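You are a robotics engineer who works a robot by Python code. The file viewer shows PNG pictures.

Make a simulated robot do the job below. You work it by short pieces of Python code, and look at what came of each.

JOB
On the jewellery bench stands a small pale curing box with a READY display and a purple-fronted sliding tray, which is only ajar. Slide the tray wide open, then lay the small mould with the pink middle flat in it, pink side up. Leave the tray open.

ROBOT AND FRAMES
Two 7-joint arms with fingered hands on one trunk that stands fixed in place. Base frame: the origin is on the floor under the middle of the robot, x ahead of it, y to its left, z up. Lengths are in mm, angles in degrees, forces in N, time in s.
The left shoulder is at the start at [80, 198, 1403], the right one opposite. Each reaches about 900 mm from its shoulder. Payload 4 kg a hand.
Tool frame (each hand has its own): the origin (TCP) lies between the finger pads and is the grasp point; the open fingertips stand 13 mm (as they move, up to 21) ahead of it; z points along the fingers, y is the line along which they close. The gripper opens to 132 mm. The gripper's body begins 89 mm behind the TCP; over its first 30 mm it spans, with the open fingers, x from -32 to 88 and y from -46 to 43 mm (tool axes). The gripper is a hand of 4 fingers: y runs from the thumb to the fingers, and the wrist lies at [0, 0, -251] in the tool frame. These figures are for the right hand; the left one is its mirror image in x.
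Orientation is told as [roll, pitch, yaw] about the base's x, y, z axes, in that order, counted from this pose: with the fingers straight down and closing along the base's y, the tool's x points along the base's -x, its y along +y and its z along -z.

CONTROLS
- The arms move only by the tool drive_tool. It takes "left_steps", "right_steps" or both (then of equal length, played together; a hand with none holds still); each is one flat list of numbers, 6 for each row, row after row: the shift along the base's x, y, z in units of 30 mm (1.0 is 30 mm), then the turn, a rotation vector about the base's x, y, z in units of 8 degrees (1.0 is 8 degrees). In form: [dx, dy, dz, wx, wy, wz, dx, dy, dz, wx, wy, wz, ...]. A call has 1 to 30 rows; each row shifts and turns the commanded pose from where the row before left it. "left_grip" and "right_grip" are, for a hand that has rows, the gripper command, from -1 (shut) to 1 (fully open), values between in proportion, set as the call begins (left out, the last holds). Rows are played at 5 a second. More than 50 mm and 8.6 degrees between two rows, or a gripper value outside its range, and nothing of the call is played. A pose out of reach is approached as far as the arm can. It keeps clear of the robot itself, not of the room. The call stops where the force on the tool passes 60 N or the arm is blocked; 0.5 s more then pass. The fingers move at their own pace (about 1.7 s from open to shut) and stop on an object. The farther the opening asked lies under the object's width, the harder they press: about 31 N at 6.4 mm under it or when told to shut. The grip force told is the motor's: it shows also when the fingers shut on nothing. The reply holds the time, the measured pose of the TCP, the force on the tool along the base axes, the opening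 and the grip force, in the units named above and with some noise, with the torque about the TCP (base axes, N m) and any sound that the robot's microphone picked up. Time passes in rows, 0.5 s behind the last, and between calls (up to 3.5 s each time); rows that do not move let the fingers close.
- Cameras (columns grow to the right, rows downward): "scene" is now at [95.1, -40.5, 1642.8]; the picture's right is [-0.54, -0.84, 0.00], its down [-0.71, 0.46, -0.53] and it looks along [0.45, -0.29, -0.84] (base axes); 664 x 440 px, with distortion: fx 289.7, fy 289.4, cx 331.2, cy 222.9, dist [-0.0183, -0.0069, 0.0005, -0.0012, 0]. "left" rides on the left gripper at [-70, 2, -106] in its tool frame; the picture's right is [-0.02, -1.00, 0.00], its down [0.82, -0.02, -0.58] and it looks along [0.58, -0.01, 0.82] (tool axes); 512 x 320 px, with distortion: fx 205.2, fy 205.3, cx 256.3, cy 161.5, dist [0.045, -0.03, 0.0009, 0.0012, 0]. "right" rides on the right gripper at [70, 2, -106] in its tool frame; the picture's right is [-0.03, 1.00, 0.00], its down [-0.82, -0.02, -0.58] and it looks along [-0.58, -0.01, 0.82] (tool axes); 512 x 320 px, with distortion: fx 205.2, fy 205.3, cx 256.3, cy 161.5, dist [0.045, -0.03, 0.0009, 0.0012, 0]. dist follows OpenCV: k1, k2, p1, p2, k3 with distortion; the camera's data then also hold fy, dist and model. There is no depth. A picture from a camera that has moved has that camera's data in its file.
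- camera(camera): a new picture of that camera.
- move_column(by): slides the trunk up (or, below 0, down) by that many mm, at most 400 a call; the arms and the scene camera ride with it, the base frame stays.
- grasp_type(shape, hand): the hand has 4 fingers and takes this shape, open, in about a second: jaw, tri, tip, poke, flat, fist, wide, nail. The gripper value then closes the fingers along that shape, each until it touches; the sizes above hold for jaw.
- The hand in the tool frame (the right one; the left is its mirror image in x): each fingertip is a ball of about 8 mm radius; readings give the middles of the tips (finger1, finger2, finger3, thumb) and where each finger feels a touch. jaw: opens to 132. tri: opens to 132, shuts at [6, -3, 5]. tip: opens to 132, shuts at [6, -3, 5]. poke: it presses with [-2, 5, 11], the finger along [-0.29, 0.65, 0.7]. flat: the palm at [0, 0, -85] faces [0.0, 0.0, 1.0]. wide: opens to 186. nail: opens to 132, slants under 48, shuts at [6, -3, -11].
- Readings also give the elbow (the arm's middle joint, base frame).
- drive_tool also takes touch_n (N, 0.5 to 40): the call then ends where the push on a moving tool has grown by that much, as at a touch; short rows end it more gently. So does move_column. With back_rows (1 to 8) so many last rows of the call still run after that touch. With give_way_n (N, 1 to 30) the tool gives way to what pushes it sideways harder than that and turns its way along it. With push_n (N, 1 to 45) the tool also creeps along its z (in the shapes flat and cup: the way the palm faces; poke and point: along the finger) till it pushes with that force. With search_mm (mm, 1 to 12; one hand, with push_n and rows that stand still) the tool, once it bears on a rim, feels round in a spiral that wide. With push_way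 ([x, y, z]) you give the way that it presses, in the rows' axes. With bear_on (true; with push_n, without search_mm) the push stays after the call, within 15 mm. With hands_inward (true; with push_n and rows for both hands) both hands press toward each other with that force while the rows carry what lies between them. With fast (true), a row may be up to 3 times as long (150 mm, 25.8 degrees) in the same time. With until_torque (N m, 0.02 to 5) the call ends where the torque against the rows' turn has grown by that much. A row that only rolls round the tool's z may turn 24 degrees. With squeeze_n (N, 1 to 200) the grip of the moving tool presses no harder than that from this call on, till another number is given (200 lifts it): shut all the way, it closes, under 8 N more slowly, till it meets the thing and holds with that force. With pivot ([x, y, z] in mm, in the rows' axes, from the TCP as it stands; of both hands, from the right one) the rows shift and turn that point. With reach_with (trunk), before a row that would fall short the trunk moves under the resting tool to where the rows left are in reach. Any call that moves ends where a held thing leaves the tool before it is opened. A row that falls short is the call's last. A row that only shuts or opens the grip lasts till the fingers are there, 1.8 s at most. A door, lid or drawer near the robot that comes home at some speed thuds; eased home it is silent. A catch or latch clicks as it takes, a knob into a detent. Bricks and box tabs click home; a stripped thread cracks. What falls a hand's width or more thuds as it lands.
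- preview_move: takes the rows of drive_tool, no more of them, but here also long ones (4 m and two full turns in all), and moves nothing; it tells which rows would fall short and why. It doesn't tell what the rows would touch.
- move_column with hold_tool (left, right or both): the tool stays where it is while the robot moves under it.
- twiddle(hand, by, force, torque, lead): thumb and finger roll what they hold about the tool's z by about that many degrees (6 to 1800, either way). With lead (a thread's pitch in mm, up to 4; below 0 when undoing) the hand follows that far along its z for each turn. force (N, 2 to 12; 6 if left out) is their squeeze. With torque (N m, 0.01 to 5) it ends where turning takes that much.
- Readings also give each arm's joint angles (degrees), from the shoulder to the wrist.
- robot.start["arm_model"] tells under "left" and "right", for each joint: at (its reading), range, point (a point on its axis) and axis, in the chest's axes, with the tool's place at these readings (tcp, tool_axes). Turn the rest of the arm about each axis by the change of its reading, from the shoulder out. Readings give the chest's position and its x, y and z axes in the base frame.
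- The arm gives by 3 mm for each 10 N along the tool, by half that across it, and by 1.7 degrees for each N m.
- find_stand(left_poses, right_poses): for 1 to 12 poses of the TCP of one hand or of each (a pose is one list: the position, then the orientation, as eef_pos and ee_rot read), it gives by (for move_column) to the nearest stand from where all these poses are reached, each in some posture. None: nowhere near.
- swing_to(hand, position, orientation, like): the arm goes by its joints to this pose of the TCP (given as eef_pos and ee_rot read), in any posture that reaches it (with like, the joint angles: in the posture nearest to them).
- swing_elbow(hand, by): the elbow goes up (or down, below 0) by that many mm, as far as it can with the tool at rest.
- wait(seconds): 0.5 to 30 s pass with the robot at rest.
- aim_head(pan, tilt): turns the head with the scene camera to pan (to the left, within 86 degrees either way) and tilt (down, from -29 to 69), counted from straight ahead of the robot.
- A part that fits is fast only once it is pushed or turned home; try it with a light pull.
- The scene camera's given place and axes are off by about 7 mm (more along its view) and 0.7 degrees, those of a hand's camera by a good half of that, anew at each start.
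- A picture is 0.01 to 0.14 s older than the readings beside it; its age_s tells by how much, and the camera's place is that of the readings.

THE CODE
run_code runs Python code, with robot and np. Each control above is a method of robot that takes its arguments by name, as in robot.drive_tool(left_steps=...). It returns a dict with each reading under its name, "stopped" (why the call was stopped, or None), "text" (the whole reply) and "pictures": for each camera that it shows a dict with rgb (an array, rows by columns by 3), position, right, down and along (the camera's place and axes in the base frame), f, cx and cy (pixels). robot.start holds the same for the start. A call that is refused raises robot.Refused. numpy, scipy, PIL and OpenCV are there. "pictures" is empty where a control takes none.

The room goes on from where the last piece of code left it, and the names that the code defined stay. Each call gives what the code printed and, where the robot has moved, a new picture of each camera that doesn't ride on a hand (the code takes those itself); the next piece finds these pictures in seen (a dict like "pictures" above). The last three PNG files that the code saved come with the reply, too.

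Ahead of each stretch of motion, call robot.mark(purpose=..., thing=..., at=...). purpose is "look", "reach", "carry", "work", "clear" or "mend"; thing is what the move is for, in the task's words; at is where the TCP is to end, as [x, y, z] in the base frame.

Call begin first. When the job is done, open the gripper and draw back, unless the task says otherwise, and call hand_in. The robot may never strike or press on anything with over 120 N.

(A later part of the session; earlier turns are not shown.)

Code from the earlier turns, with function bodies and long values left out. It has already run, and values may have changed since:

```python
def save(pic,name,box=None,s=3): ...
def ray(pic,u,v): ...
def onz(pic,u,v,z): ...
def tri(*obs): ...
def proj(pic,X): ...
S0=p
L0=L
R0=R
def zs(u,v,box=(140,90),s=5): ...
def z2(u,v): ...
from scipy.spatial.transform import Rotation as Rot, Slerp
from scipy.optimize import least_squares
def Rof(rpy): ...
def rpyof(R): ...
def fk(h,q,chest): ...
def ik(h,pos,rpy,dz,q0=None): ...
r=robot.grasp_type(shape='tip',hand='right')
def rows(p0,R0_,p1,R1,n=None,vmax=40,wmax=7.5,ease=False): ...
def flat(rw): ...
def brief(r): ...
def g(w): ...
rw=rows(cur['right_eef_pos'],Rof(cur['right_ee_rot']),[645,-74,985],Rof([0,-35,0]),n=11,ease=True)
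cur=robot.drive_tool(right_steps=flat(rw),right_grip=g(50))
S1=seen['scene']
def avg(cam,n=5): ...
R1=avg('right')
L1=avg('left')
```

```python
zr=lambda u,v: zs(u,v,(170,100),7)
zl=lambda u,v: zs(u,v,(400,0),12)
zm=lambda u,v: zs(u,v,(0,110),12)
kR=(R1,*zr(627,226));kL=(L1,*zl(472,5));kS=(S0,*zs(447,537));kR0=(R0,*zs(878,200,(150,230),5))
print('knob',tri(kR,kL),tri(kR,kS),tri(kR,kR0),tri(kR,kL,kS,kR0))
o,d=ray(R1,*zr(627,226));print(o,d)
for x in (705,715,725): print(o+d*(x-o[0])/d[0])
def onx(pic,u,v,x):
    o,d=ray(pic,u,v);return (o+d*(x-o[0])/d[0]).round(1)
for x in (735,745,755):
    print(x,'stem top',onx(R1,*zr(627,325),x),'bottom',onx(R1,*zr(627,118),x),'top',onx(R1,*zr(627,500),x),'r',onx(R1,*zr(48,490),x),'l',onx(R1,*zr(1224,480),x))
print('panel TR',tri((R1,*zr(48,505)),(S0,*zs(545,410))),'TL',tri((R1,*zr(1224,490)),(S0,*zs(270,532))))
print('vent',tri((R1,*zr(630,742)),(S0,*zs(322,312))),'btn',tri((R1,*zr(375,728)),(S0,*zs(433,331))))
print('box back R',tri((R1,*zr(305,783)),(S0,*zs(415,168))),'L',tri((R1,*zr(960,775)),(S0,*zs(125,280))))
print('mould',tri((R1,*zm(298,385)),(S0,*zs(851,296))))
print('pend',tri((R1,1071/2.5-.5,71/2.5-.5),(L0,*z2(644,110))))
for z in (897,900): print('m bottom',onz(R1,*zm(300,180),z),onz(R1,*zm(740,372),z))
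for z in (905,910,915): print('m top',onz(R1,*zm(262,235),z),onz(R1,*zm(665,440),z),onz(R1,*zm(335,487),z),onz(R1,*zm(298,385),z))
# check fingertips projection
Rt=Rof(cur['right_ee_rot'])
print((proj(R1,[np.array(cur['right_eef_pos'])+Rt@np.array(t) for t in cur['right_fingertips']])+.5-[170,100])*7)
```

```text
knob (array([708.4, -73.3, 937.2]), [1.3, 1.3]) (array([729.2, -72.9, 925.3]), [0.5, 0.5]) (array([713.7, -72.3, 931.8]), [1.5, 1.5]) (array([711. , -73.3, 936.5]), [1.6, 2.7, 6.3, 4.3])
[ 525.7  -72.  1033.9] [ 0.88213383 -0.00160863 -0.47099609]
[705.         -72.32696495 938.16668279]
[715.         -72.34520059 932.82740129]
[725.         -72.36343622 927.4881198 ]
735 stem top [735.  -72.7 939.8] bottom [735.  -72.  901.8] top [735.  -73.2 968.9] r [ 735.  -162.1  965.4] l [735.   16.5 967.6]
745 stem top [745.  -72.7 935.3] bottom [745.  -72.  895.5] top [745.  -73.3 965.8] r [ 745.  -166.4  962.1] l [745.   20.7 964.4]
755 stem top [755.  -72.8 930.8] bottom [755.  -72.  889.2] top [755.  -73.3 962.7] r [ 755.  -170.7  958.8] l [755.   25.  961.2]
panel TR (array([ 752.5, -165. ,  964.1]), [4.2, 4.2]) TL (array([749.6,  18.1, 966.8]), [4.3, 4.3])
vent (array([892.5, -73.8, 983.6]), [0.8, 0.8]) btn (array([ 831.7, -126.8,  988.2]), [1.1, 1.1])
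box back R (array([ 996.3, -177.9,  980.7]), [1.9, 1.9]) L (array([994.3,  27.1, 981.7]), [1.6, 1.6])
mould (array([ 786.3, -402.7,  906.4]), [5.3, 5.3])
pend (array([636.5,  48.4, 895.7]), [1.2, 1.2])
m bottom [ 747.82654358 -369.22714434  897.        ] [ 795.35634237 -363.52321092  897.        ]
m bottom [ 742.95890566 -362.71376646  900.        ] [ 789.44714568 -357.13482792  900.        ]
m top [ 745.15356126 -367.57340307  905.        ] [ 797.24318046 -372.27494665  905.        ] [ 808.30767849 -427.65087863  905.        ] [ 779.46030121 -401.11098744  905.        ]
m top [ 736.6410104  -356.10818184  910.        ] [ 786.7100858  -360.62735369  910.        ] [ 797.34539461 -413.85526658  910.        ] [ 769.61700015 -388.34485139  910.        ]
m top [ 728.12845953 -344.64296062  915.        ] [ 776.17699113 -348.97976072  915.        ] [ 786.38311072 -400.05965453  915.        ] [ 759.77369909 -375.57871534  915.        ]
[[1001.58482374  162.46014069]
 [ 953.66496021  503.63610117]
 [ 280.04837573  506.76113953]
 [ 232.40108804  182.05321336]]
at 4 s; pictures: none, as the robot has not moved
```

```python
save(L1,'l.png',(90,80,420,200),4)
save(R0,'r.png',(90,80,420,200),4)
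from scipy import ndimage as ndi
def pinkc(pic,near,rad=25):
    im=np.asarray(pic['rgb'],float);u,v=int(near[0]),int(near[1])
    y0,x0=max(v-rad,0),max(u-rad,0);c=im[y0:v+rad,x0:u+rad]
    s=(c[...,0]+c[...,2]-2*c[...,1])/(c.sum(2)+1)
    s=ndi.gaussian_filter(s,0.5)
    m=s>0.5*s.max()
    lab,n=ndi.label(m);k=lab[np.unravel_index(s.argmax(),s.shape)]
    cy,cx=ndi.center_of_mass(lab==k);return (cx+x0,cy+y0)
print(pinkc(S0,(310,149),10),zs(851,296),pinkc(S1,(310,148),10),pinkc(R1,zm(298,385)),zm(298,385))
```

```text
(np.float64(309.6578947368421), np.float64(148.89473684210526)) (309.7, 148.7) (np.float64(309.8095238095238), np.float64(147.52380952380952)) (np.float64(24.17816091954023), np.float64(142.01724137931035)) (24.333333333333332, 141.58333333333334)
at 4 s; pictures: l.png, r.png
```

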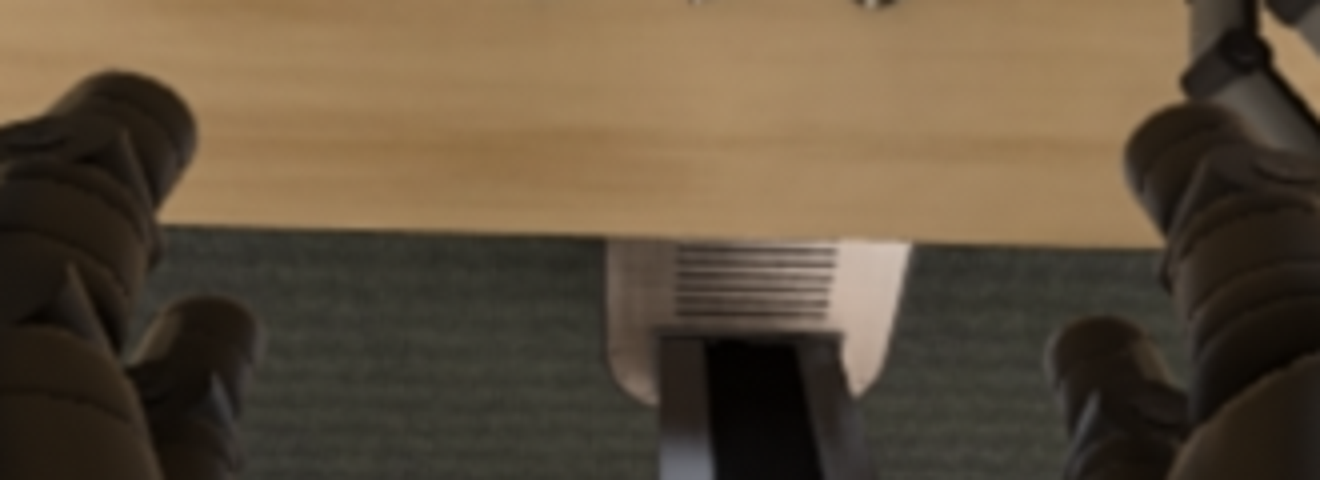

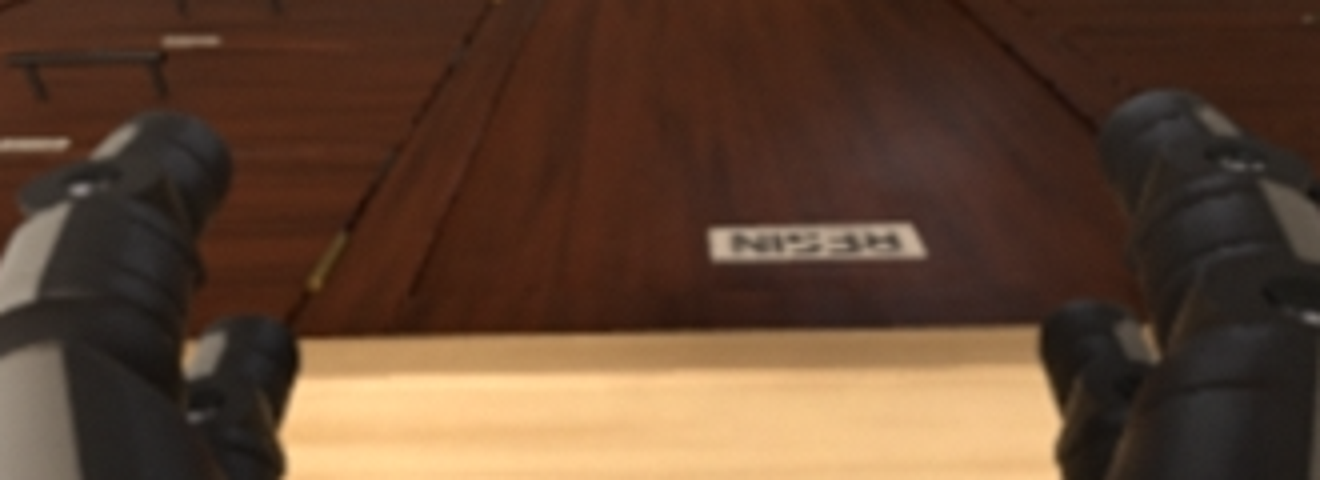

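```python
def corr(pic,c):
    o=dict(pic);M=np.stack([pic['right'],pic['down'],pic['along']],1)
    M2=M@Rot.from_rotvec(np.radians(c[3:])).as_matrix()
    o['position']=np.array(pic['position'])+M@c[:3];o['right'],o['down'],o['along']=M2.T
    return o
zt=lambda u,v: zs(u,v,(90,80),4)
st=robot.start
def tipsW(r,h): return [np.array(r[h+'_eef_pos'])+Rof(r[h+'_ee_rot'])@np.array(t) for t in r[h+'_fingertips']]
known=[]
for X,uv in zip(tipsW(cur,'right'),[(987,127),(938,471),(280,481),(215,147)]): known.append(('R',R1,zr(*uv),X))
for X,uv in zip(tipsW(st,'right'),[(1158,146),(1088,347),(250,362),(174,168)]): known.append(('R',R0,zt(*uv),X))
for X,uv in zip(tipsW(cur,'left'),[(138,126),(212,342),(1095,363),(1182,159)]): known.append(('L',L1,zt(*uv),X))
for c,pic,uv,X in known: print(c,(np.array(uv)-proj(pic,X)[0]).round(1))
za=lambda u,v: zs(u,v,(0,130),4)
pts={
'knob':[('R',R1,zr(627,226)),('L',L1,zl(472,5)),('S',S0,zs(447,537)),('R',R0,zs(878,200,(150,230),5))],
'p1':[('S',S0,za(615,572)),('L',L0,z2(449,133))],
'p2':[('S',S0,za(714,520)),('L',L0,z2(536,136))],
'p3':[('S',S0,za(812,473)),('L',L0,z2(623,137)),('R',R0,z2(927,448))],
'ring':[('S',S0,za(818,442)),('L',L0,z2(644,110)),('R',R1,(1071/2.5-.5,71/2.5-.5))],
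'mould':[('S',S0,(309.66,148.9)),('S',S1,(309.8,147.5)),('R',R1,(24.2,142.0)),('R',R0,zs(182,222,(150,230),5))],
'vent':[('R',R1,zr(630,742)),('S',S0,zs(322,312))],
'btn':[('R',R1,zr(375,728)),('S',S0,zs(433,331))],
'bR':[('R',R1,zr(305,783)),('S',S0,zs(415,168))],
'bL':[('R',R1,zr(960,775)),('S',S0,zs(125,280))],
'pTR':[('R',R1,zr(48,505)),('S',S0,zs(545,410))],
'pTL':[('R',R1,zr(1224,490)),('S',S0,zs(270,532))],
'pBR':[('R',R0,zs(665,158,(150,230),5)),('S',S0,zs(570,487))],
}
def ba(pts,known,verbose=True):
    names=list(pts);x0=np.r_[np.zeros(18),np.concatenate([tri(*[(p,*uv) for c,p,uv in pts[n]])[0] for n in names])]
    sig=np.array([4,4,6,.45,.45,.45]+[2.3,2.3,3,.25,.25,.25]*2);ix={'S':0,'L':6,'R':12}
    def f(x):
        res=list(x[:18]/sig)
        for i,n in enumerate(names):
            for c,p,uv in pts[n]: res+=list((proj(corr(p,x[ix[c]:ix[c]+6]),x[18+3*i:21+3*i])[0]-uv)/(0.5 if c=='S' else 0.8))
        for c,p,uv,X in known: res+=list((proj(corr(p,x[ix[c]:ix[c]+6]),X)[0]-uv)/2.0)
        return np.array(res)
    s=least_squares(f,x0,loss='soft_l1');C=np.linalg.inv(s.jac.T@s.jac);sd=np.sqrt(np.diag(C))
    CC={c:s.x[i:i+6] for c,i in ix.items()}
    out={n:s.x[18+3*i:21+3*i] for i,n in enumerate(names)}
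    if verbose:
        print('cost',s.cost,{c:v.round(2) for c,v in CC.items()})
        for i,n in enumerate(names): print(n,out[n].round(1),sd[18+3*i:21+3*i].round(1),[ (proj(corr(p,CC[c]),out[n])[0]-uv).round(1).tolist() for c,p,uv in pts[n]])
    return CC,out
CC,P=ba(pts,known)
R1c=corr(R1,CC['R'])
for x in (735,740,745):
    print(x,'stem top',onx(R1c,*zr(627,325),x),'bottom',onx(R1c,*zr(627,118),x),'top',onx(R1c,*zr(627,500),x))
```

```text
R [-2.1 -5.1]
R [-2.2 -4.7]
R [-0.  -3.7]
R [-2.5 -5. ]
R [-7.4 -1.8]
R [-7.  -0.8]
R [ 1.8 -2.2]
R [ 3.4 -2.3]
L [-1.1 -7.8]
L [-3.7 -3.9]
L [ 1.  -3.7]
L [ 0.8 -4.9]
cost 99.05339735651336 {'S': array([ 1.2 ,  1.49, -2.21, -0.47,  0.15,  0.11]), 'L': array([ 0.37,  2.32,  1.7 , -0.31, -0.08, -0.12]), 'R': array([ 0.98,  1.95, -3.23, -0.17, -0.02, -0.01])}
knob [704.3 -71.7 940.7] [1.8 0.9 1.4] [[-0.3, -0.2], [0.0, -0.1], [0.0, -0.0], [1.2, 0.2]]
p1 [612.9 203.8 896.9] [1.8 1.6 3.3] [[-0.1, 0.1], [0.2, -0.0]]
p2 [612.8 132.8 899.1] [1.8 1.4 3.1] [[0.0, -0.0], [-0.0, 0.0]]
p3 [612.3  62.3 897.2] [2.  1.5 2.6] [[-0.1, -0.0], [-0.7, 0.5], [-67.9, 0.5]]
ring [632.9  49.2 899.7] [1.5 1.2 1.7] [[-0.2, -0.1], [-0.2, 0.2], [-0.1, -0.1]]
mould [ 773.4 -395.1  911.4] [2.8 2.9 2.5] [[-0.2, 0.0], [-0.0, 0.0], [-0.0, -0.1], [-0.3, 0.0]]
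vent [870.9 -72.9 990.2] [4.3 1.5 1.9] [[0.4, -0.0], [0.2, -0.1]]
btn [ 811.8 -123.8  994.6] [3.8 1.4 1.7] [[-0.0, -0.0], [-0.0, 0.0]]
bR [ 971.8 -173.7  987.3] [5.3 2.2 2.5] [[0.1, 0.0], [0.0, -0.0]]
bL [971.6  24.8 988. ] [5.  1.7 2.3] [[-0.2, 0.1], [-0.1, 0.1]]
pTR [ 734.9 -161.4  970.9] [3.6 1.8 1.8] [[0.4, 0.2], [1.0, 0.0]]
pTL [732.7  16.6 973. ] [3.7 1.5 1.7] [[-0.4, 0.3], [-0.2, 1.1]]
pBR [ 729.3 -157.3  906.8] [6.5 2.2 5.3] [[0.9, -0.4], [0.2, -0.4]]
735 stem top [735.  -71.8 942.4] bottom [735.  -71.2 904.2] top [735.  -72.3 971.8]
740 stem top [740.  -71.8 940.2] bottom [740.  -71.2 901. ] top [740.  -72.4 970.3]
745 stem top [745.  -71.8 938. ] bottom [745.  -71.2 897.9] top [745.  -72.4 968.8]
at 4 s; pictures: none, as the robot has not moved
```

```python
pts['p3']=pts['p3'][:2]
CC,P=ba(pts,known,False);print(P['knob'],P['mould'],P['p1'],P['p3'])
def go(p,rpy,n=None,ease=True,**kw):
    global cur
    rw=rows(cur['right_eef_pos'],Rof(cur['right_ee_rot']),p,Rof(rpy),n=n,ease=ease)
    cur=robot.drive_tool(right_steps=flat(rw),**kw);brief(cur);return cur
robot.mark(purpose='reach',thing='knob of the sliding tray',at=[697,-72,934])
go([697,-71.7,934.3],[0,-35,0],n=5,right_grip=g(36))
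R2=avg('right');L2=avg('left')
save(R2,'r.png',(150,70,370,230),5);save(L2,'l.png',(352,0,512,120),6)
print(np.round(tipsW(cur,'right'),1))
```

```text
[704.34336164 -71.58854562 940.69566532] [ 773.45715857 -394.02069625  911.99058867] [612.97201515 203.72437166 895.72884957] [612.89348619  61.36126361 895.78854478]
stopped None
clock 5.7
right_eef_pos [697.5, -72.0, 932.3]
right_ee_rot [0.0, -35.2, 0.3]
right_wrist_force [0.5, 0.2, 0.6]
right_moment [-0.01, 0.01, -0.01]
right_gripper_width 37.1
right_gripper_force 0.1
right_fingertips [[18.1, 26.4, 5.3], [-18.1, 26.0, 3.8], [-17.6, -25.5, 4.7], [18.0, -26.1, 5.6]]
right_joint angles [-14.9, 14.4, 25.6, 58.2, 149.5, 75.4, 85.0]
right_elbow [249.2, -154.3, 1132.6]
left_eef_pos [618.9, 150.6, 1156.4]
chest position [4.8, 1.2, 1400.9]
* right joints allow a turn about the tool's z of [80.0, -260.0]
[[685.6 -45.7 917.5]
 [714.3 -45.9 939.6]
 [714.7 -97.4 938.6]
 [686.2 -98.2 917.3]]
at 6 s; pictures: scene, r.png, l.png
```

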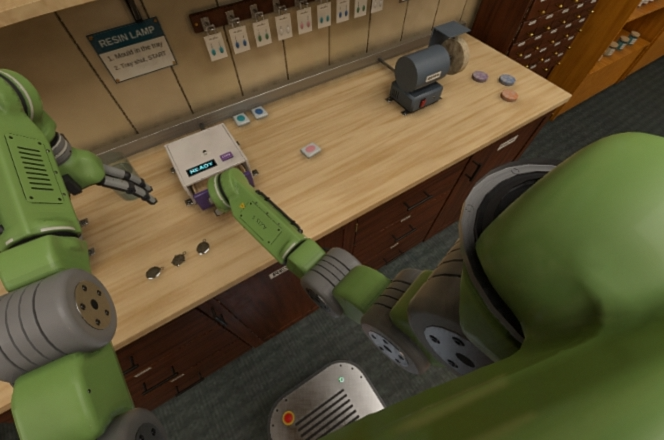

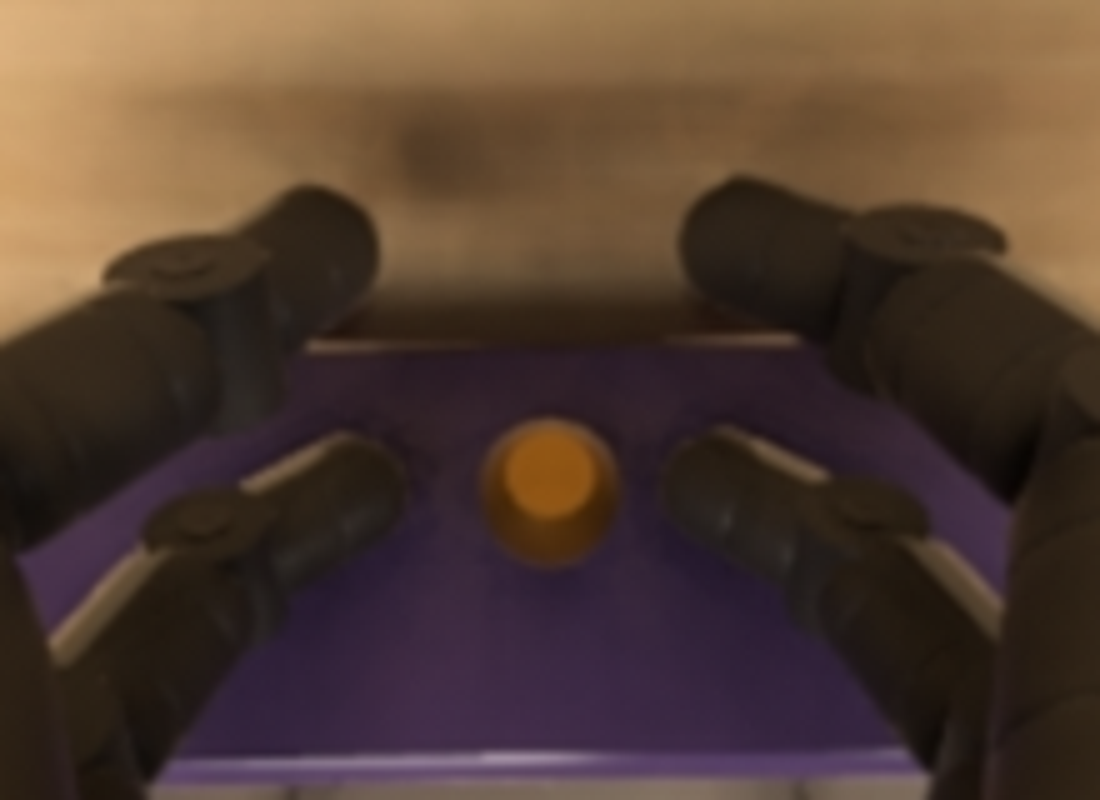

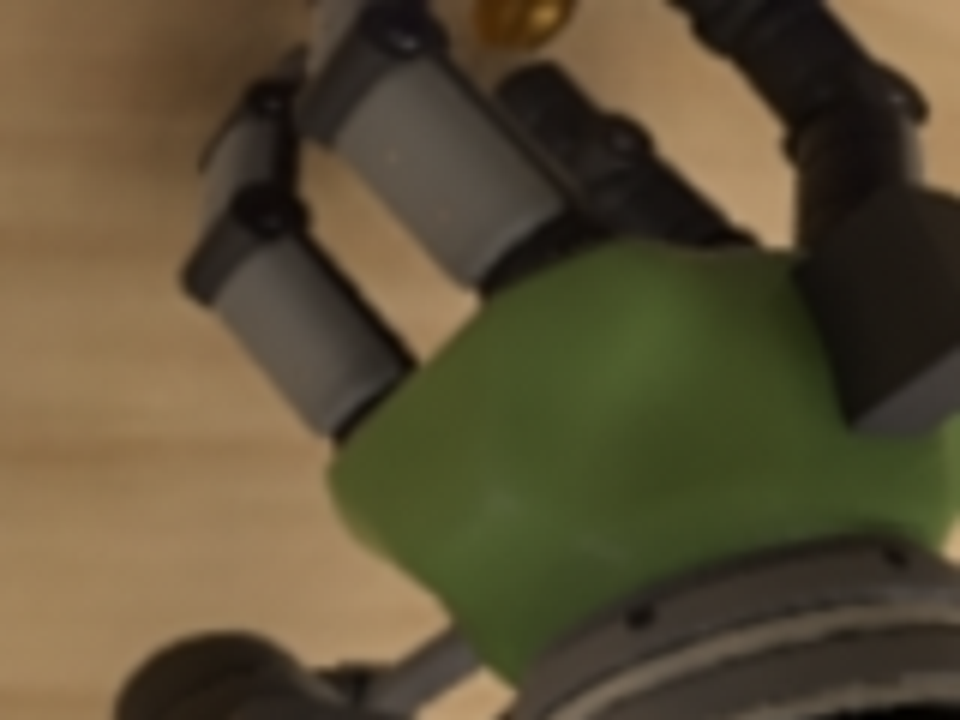

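```python
z5=lambda u,v: zs(u,v,(150,70),5)
pts['knob'].append(('R',R2,z5(551,493)))
CC,P=ba(pts,known)
R2c=corr(R2,CC['R'])
print((proj(R2c,tipsW(cur,'right'))+.5-[150,70])*5)
for x in (728,732,736): print(onx(R2c,*z5(551,348),x),onx(R2c,*z5(551,760),x),onx(corr(R1,CC['R']),*zr(627,120),x),onx(corr(R1,CC['R']),*zr(627,500),x))
print('face',tri((R2c,*z5(549,473)),(corr(R1,CC['R']),*zr(627,203))))
```

```text
cost 14.647277354666919 {'S': array([ 1.28,  1.3 , -0.4 , -0.41,  0.12, -0.05]), 'L': array([ 0.44,  2.36,  1.82, -0.28, -0.05, -0.04]), 'R': array([ 0.76,  1.57, -3.16, -0.3 ,  0.11, -0.13])}
knob [704.  -71.7 941.7] [1.7 0.7 1. ] [[-0.4, 0.4], [0.0, 0.1], [-0.0, -0.1], [0.7, 0.2], [0.1, -0.5]]
p1 [613.  203.4 895.9] [1.8 1.6 3.5] [[-0.1, 0.1], [0.3, -0.1]]
p2 [612.8 132.3 898.5] [1.8 1.3 3.1] [[-0.0, 0.0], [0.0, -0.0]]
p3 [612.8  61.1 896.3] [1.8 1.3 3. ] [[0.1, -0.2], [-0.3, 0.1]]
ring [632.7  48.9 899.7] [1.5 1.2 1.7] [[-0.2, -0.1], [-0.3, 0.4], [-0.2, -0.0]]
mould [ 774.  -394.1  912.3] [3.  2.9 2.6] [[-0.2, 0.0], [-0.1, 0.1], [-0.0, -0.0], [-0.5, -0.0]]
vent [870.1 -72.3 990.8] [4.3 1.5 1.9] [[0.3, -0.0], [0.2, -0.1]]
btn [ 811.5 -123.2  995. ] [3.8 1.4 1.7] [[-0.0, -0.0], [-0.0, 0.0]]
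bR [ 970.7 -172.5  988.2] [5.3 2.1 2.5] [[0.0, 0.0], [0.0, -0.0]]
bL [969.9  25.4 988.7] [5.  1.7 2.3] [[-0.2, 0.1], [-0.1, 0.1]]
pTR [ 735.1 -161.   971.2] [3.6 1.8 1.8] [[0.4, 0.2], [1.0, 0.0]]
pTL [732.1  16.7 973.1] [3.7 1.5 1.7] [[-0.4, 0.3], [-0.3, 1.1]]
pBR [ 728.  -156.6  908.6] [6. 2. 5.] [[0.7, -0.3], [0.2, -0.3]]
[[765.35507887 248.6841179 ]
 [736.32883697 496.05762946]
 [368.10328457 496.05568691]
 [329.09682462 258.36086161]]
[728.  -71.2 909.9] [728.  -72.4 973.8] [728.  -71.  909.2] [728.  -72.  974.1]
[732.  -71.1 908. ] [732.  -72.3 973.6] [732.  -70.9 906.7] [732.  -72.  972.9]
[736.  -71.1 906.1] [736.  -72.3 973.4] [736.  -70.9 904.2] [736.  -72.  971.7]
face (array([696.2, -71.6, 941.9]), [0.4, 0.4])
at 6 s; pictures: none, as the robot has not moved
```

```python
rw=[[3/30,0.3/30,2.4/30,0,0,0]]+[[0]*6]*3
cur=robot.drive_tool(right_steps=flat(rw),right_grip=-1,squeeze_n=15);print(cur['text'])
print(np.round(tipsW(cur,'right'),1))
R3=avg('right',2);save(R3,'r.png',(150,70,370,230),5)
```

```text
clock: 7.0
left_eef_pos: [618.7, 150.6, 1156.6]
left_ee_rot: [0.0, 0.1, 0.0]
left_wrist_force: [-0.1, 0.3, 0.6]
left_mean force: [0.09, -0.23, -0.15]
left_moment: [-0.02, 0.0, -0.04]
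left_gripper_width: 131.9
left_gripper_force: 0.0
left_shape: jaw
left_fingertips: [[-18.3, 74.6, 4.5], [18.1, 73.3, 5.2], [18.8, -73.9, 5.0], [-18.4, -74.4, 4.7]]
left_joint angles: [-5.0, 29.6, 68.6, 16.9, 115.0, 153.8, -150.0]
left_elbow: [324.7, 175.2, 1313.1]
right_eef_pos: [700.4, -71.6, 936.4]
right_ee_rot: [0.0, -35.3, 0.3]
right_wrist_force: [-0.1, 0.3, 0.2]
right_mean force: [0.22, -0.03, -0.14]
right_moment: [0.0, 0.03, 0.01]
right_gripper_width: 10.4
right_gripper_force: 0.1
right_shape: tip
right_fingertips: [[18.4, 12.6, 4.8], [-18.2, 14.3, 4.9], [-17.7, -12.8, 5.3], [17.5, -11.7, 5.2]]
right_touch: [-, [-18.6, 6.5, 3.6], -, -]
right_joint angles: [-14.8, 15.2, 25.5, 57.7, 149.6, 75.5, 84.8]
right_elbow: [251.9, -154.3, 1133.3]
right joints allow a turn about the tool's z of: [80.0, -260.0]
trunk travel left (down, up): [-812.0, 28.0]
chest position: [4.5, 1.2, 1400.9]
chest axes: [[1.0, 0.0, -0.0032], [0.0, 1.0, -0.0002], [0.0032, 0.0002, 1.0]]
head pan, tilt: [-33.0, 57.6]
[[688.1 -59.1 921.8]
 [718.  -57.2 942.9]
 [718.  -84.3 942.3]
 [689.2 -83.4 922. ]]
at 7 s; pictures: scene, r.png
```

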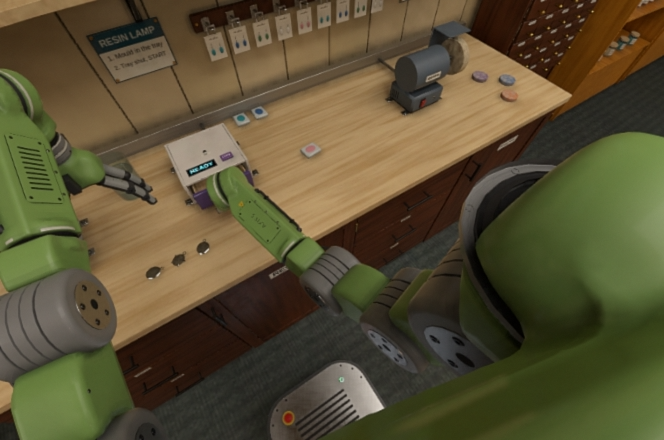

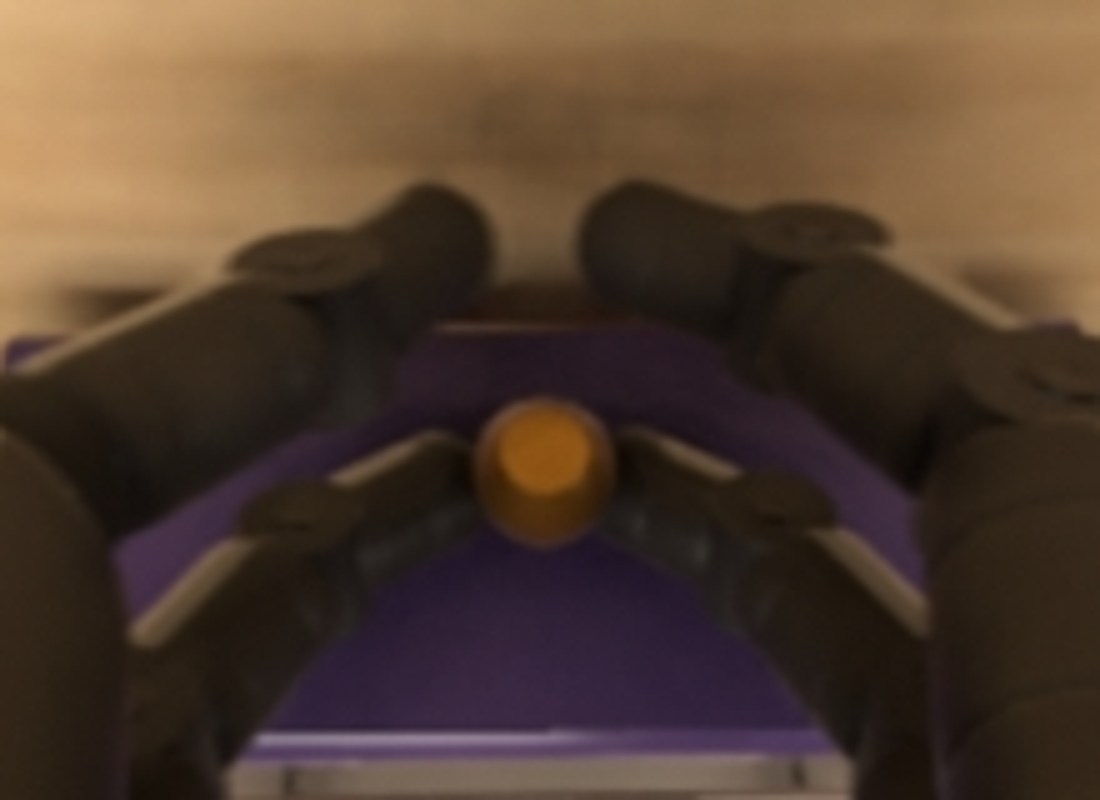

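```python
robot.mark(purpose='work',thing='sliding tray',at=[590,-72,936])
rw=[[0]*6]+[[-10/30,0,0,0,0,0]]*11
cur=robot.drive_tool(right_steps=flat(rw),touch_n=9);print(cur['text'])
R4=avg('right',2);save(R4,'r.png',None,2)
L4=avg('left',2);save(L4,'l.png',None,2)
save(robot.camera(camera='scene')['pictures']['scene'],'a.png',(140,90,360,260),5)
```

```text
clock: 12.2
left_eef_pos: [619.0, 150.6, 1156.5]
left_ee_rot: [0.0, 0.1, 0.0]
left_wrist_force: [-0.3, 0.1, -0.1]
left_moment: [0.01, -0.01, 0.01]
left_gripper_width: 131.9
left_gripper_force: 0.2
left_shape: jaw
left_fingertips: [[-18.3, 74.6, 4.5], [18.1, 73.3, 5.2], [18.8, -73.9, 5.0], [-18.4, -74.4, 4.7]]
left_joint angles: [-5.0, 29.7, 68.4, 16.9, 115.0, 153.7, -150.0]
left_elbow: [324.7, 175.2, 1313.1]
right_eef_pos: [592.2, -70.8, 935.5]
right_ee_rot: [0.0, -35.2, 0.3]
right_wrist_force: [1.8, 0.9, -3.7]
right_moment: [-0.01, 0.05, 0.04]
right_gripper_width: 0.0
right_gripper_force: 14.9
right_shape: tip
right_fingertips: [[17.8, 5.7, 4.1], [-17.7, 11.3, 5.1], [-18.0, -8.1, 5.2], [18.4, -4.2, 4.2]]
right_touch: [-, [-19.3, 6.6, 4.1], [-19.0, -2.0, 4.0], -]
right_joint angles: [-18.9, -8.7, 34.2, 79.4, 144.4, 84.6, 84.4]
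right_elbow: [154.3, -171.9, 1096.7]
right joints allow a turn about the tool's z of: [90.0, -260.0]
trunk travel left (down, up): [-812.0, 28.0]
chest position: [4.6, 1.2, 1400.9]
chest axes: [[1.0, 0.0001, -0.0033], [-0.0001, 1.0, -0.0002], [0.0033, 0.0002, 1.0]]
head pan, tilt: [-33.0, 57.6]
at 12 s; pictures: scene, r.png, l.png, a.png
```

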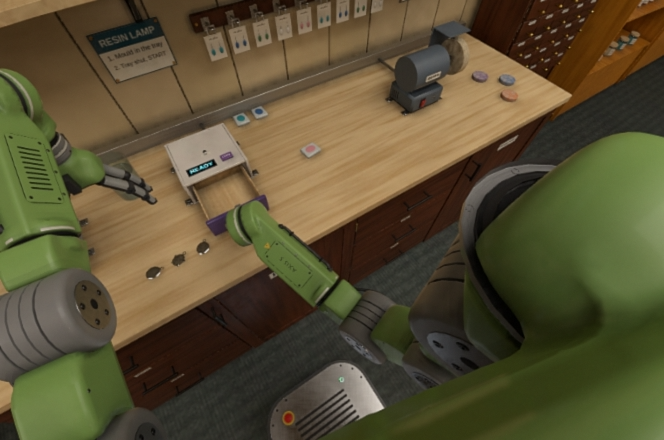

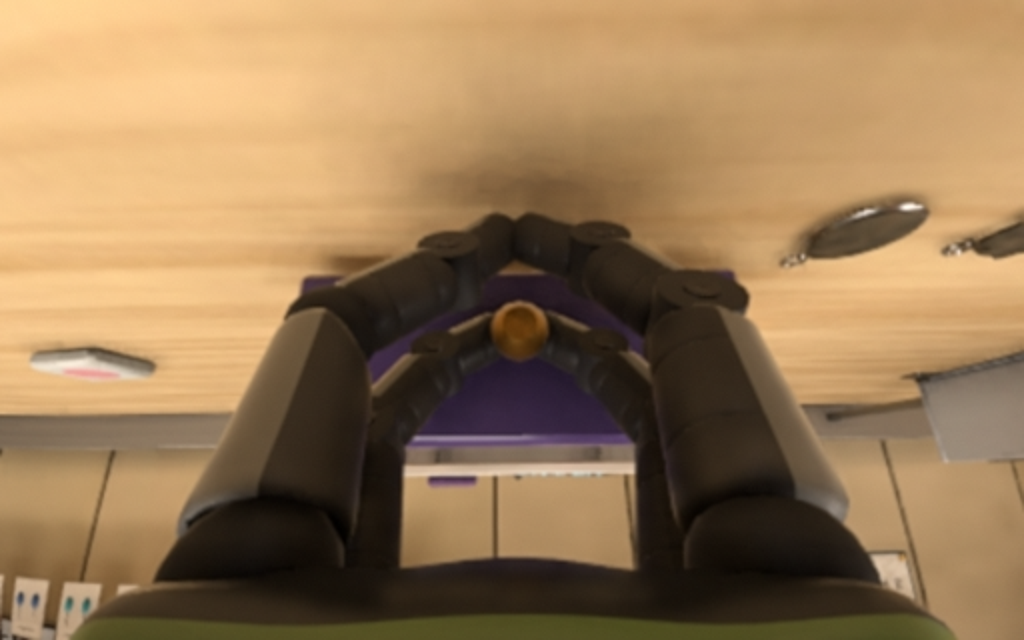

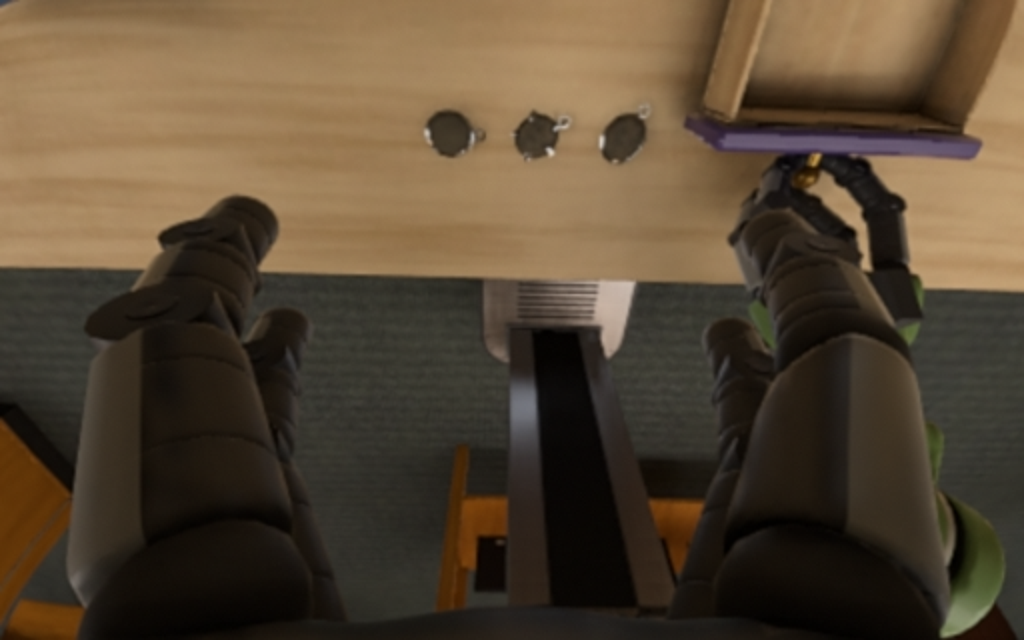

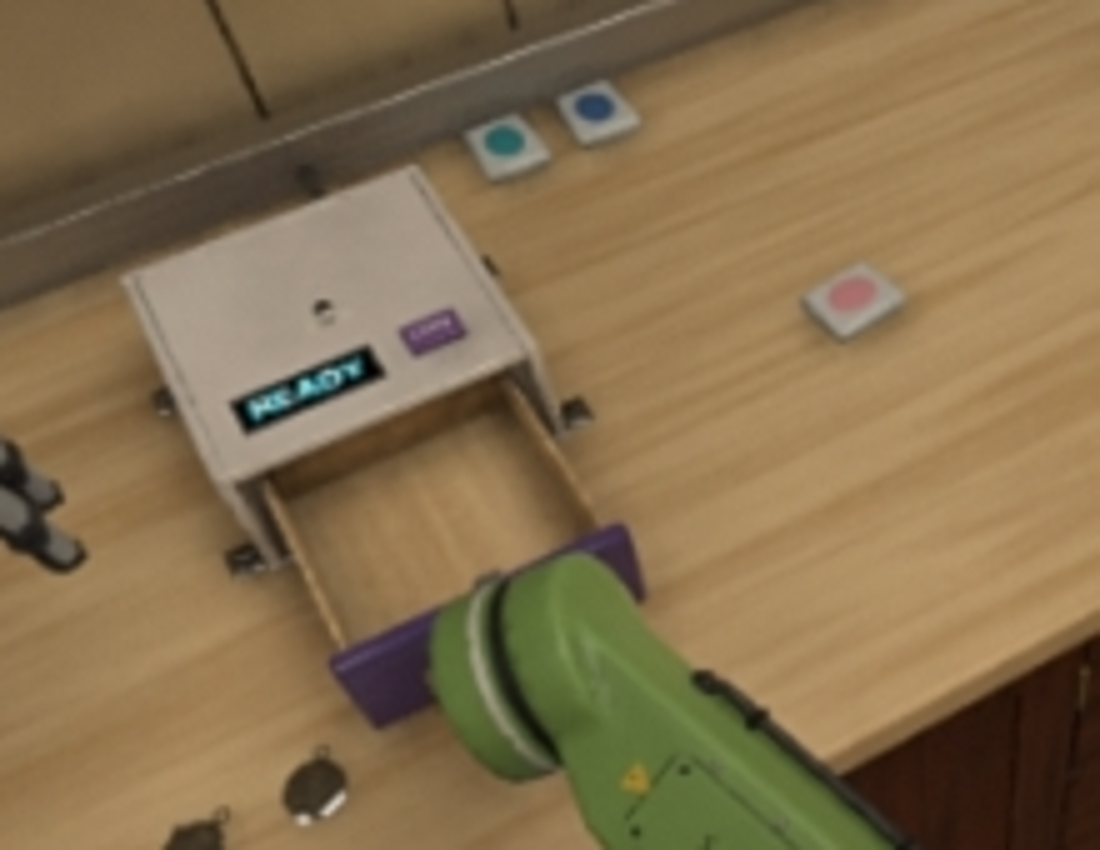

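```python
S4=avg('scene',6);S4c=corr(S4,CC['S']);L4c=corr(avg('left',4),CC['L'])
save(S4,'a.png',(175,145,285,245),10)
save(L4c,'l.png',(330,0,512,100),7)
for z in (912,918): print(z,[onz(S4c,*zs(*uv),z).round(0) for uv in [(295,500),(505,405)]])
for z in (950,960): print(z,[onz(S4c,*zs(*uv),z).round(0) for uv in [(268,487),(345,645),(503,378),(602,527)]])
print([onz(S4c,*zs(*uv),988).round(0) for uv in [(222,481),(535,350)]],[onz(S4c,*zs(*uv),973).round(0) for uv in [(330,658),(625,523)]])
```

```text
912 [array([809.,  -2., 912.]), array([ 811., -147.,  912.])]
918 [array([803.,  -2., 918.]), array([ 805., -146.,  918.])]
950 [array([790.,   7., 950.]), array([655.,   8., 950.]), array([ 795., -150.,  950.]), array([ 652., -151.,  950.])]
960 [array([780.,   6., 960.]), array([647.,   7., 960.]), array([ 785., -148.,  960.]), array([ 644., -149.,  960.])]
[array([771.,  25., 988.]), array([ 768., -169.,  988.])] [array([632.,  16., 973.]), array([ 629., -160.,  973.])]
at 12 s; pictures: a.png, l.png
```

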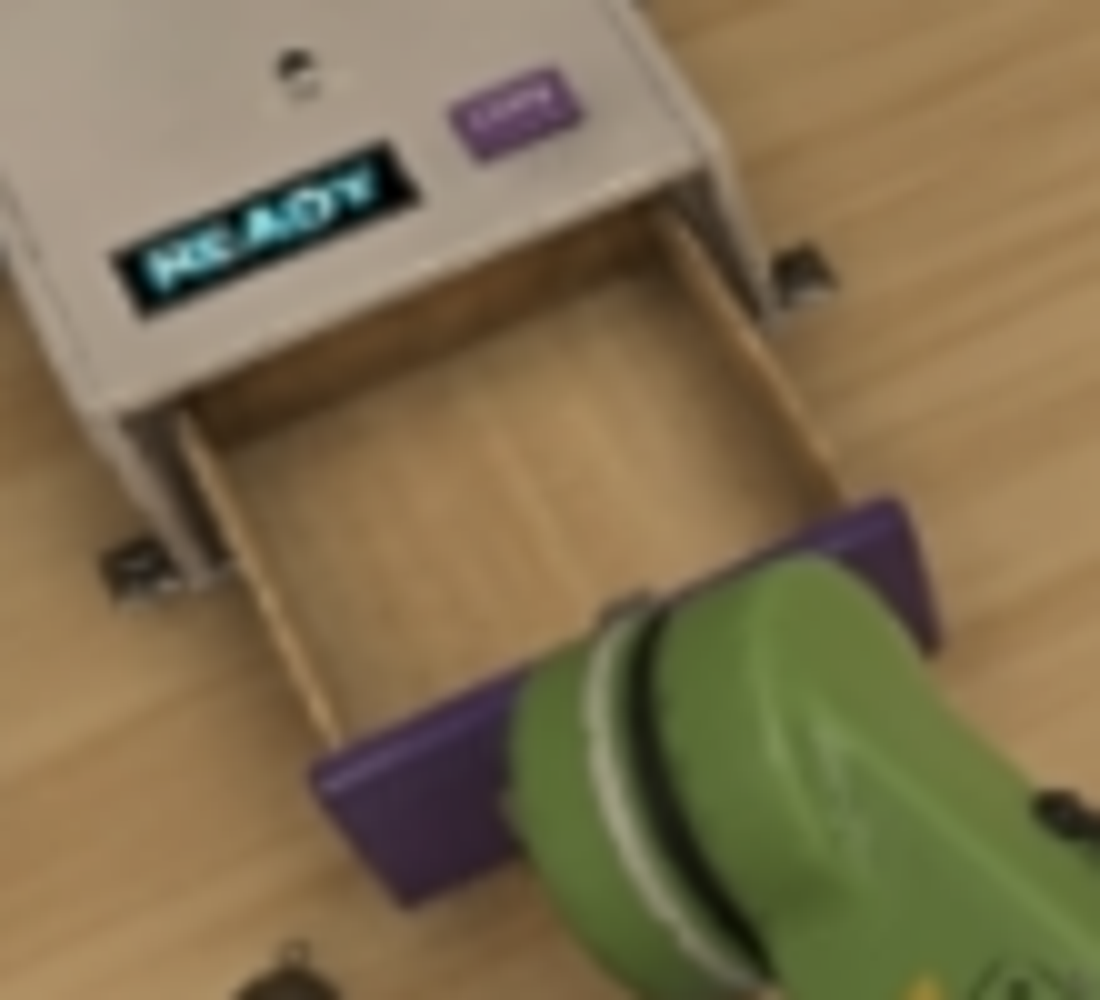

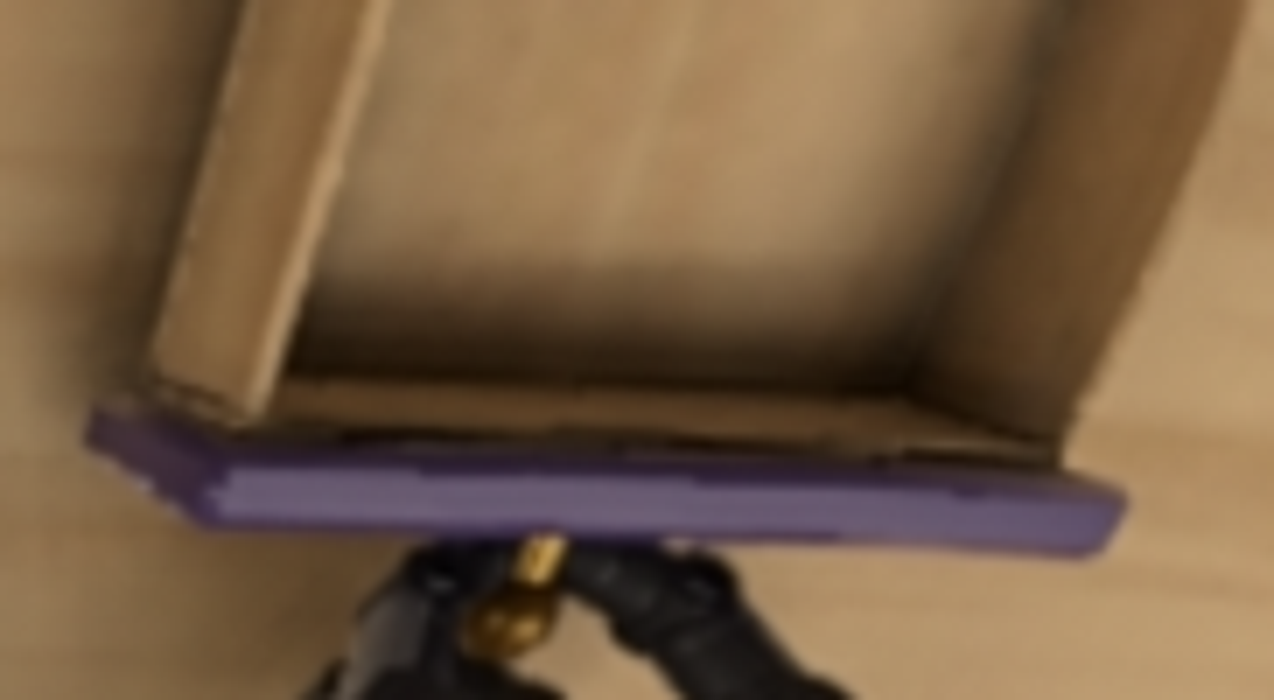

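```python
robot.mark(purpose='work',thing='sliding tray',at=[572,-71,936])
rw=[[-3.7/30,0,0,0,0,0]]*6
cur=robot.drive_tool(right_steps=flat(rw),touch_n=6);brief(cur)
S5=avg('scene',6);S5c=corr(S5,CC['S']);L5=avg('left',4);L5c=corr(L5,CC['L']);R5=avg('right',4)
save(S5,'a.png',(175,145,285,245),10)
save(L5,'l.png',(330,0,512,100),7)
save(R5,'r.png',(0,150,110,210),10)
```

```text
stopped stopped in row 3 (right hand): the force on the tool changed by as much as was asked; the commanded pose now lies on the row's line, as far along as the tool got
clock 13.3
right_eef_pos [592.0, -70.8, 935.4]
right_ee_rot [0.0, -35.2, 0.3]
right_wrist_force [2.0, 1.0, -2.7]
right_moment [0.02, 0.06, 0.02]
right_gripper_width 0.0
right_gripper_force 14.9
right_fingertips [[17.8, 5.7, 4.1], [-17.7, 11.3, 5.1], [-18.0, -8.1, 5.2], [18.4, -4.2, 4.2]]
right_joint angles [-18.9, -8.7, 34.1, 79.4, 144.3, 84.6, 84.5]
right_elbow [154.3, -171.9, 1096.7]
left_eef_pos [618.6, 150.4, 1156.5]
chest position [4.5, 1.1, 1400.9]
* right_touch [None, [-19.3, 7.4, 4.1], [-19.1, -2.8, 3.7], None]
* right joints allow a turn about the tool's z of [90.0, -260.0]
* stopped in row 3 (right hand) the force on the tool changed by as much as was asked; the commanded pose now lies on the row's line, as far along as the tool got
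at 13 s; pictures: scene, a.png, l.png, r.png
```

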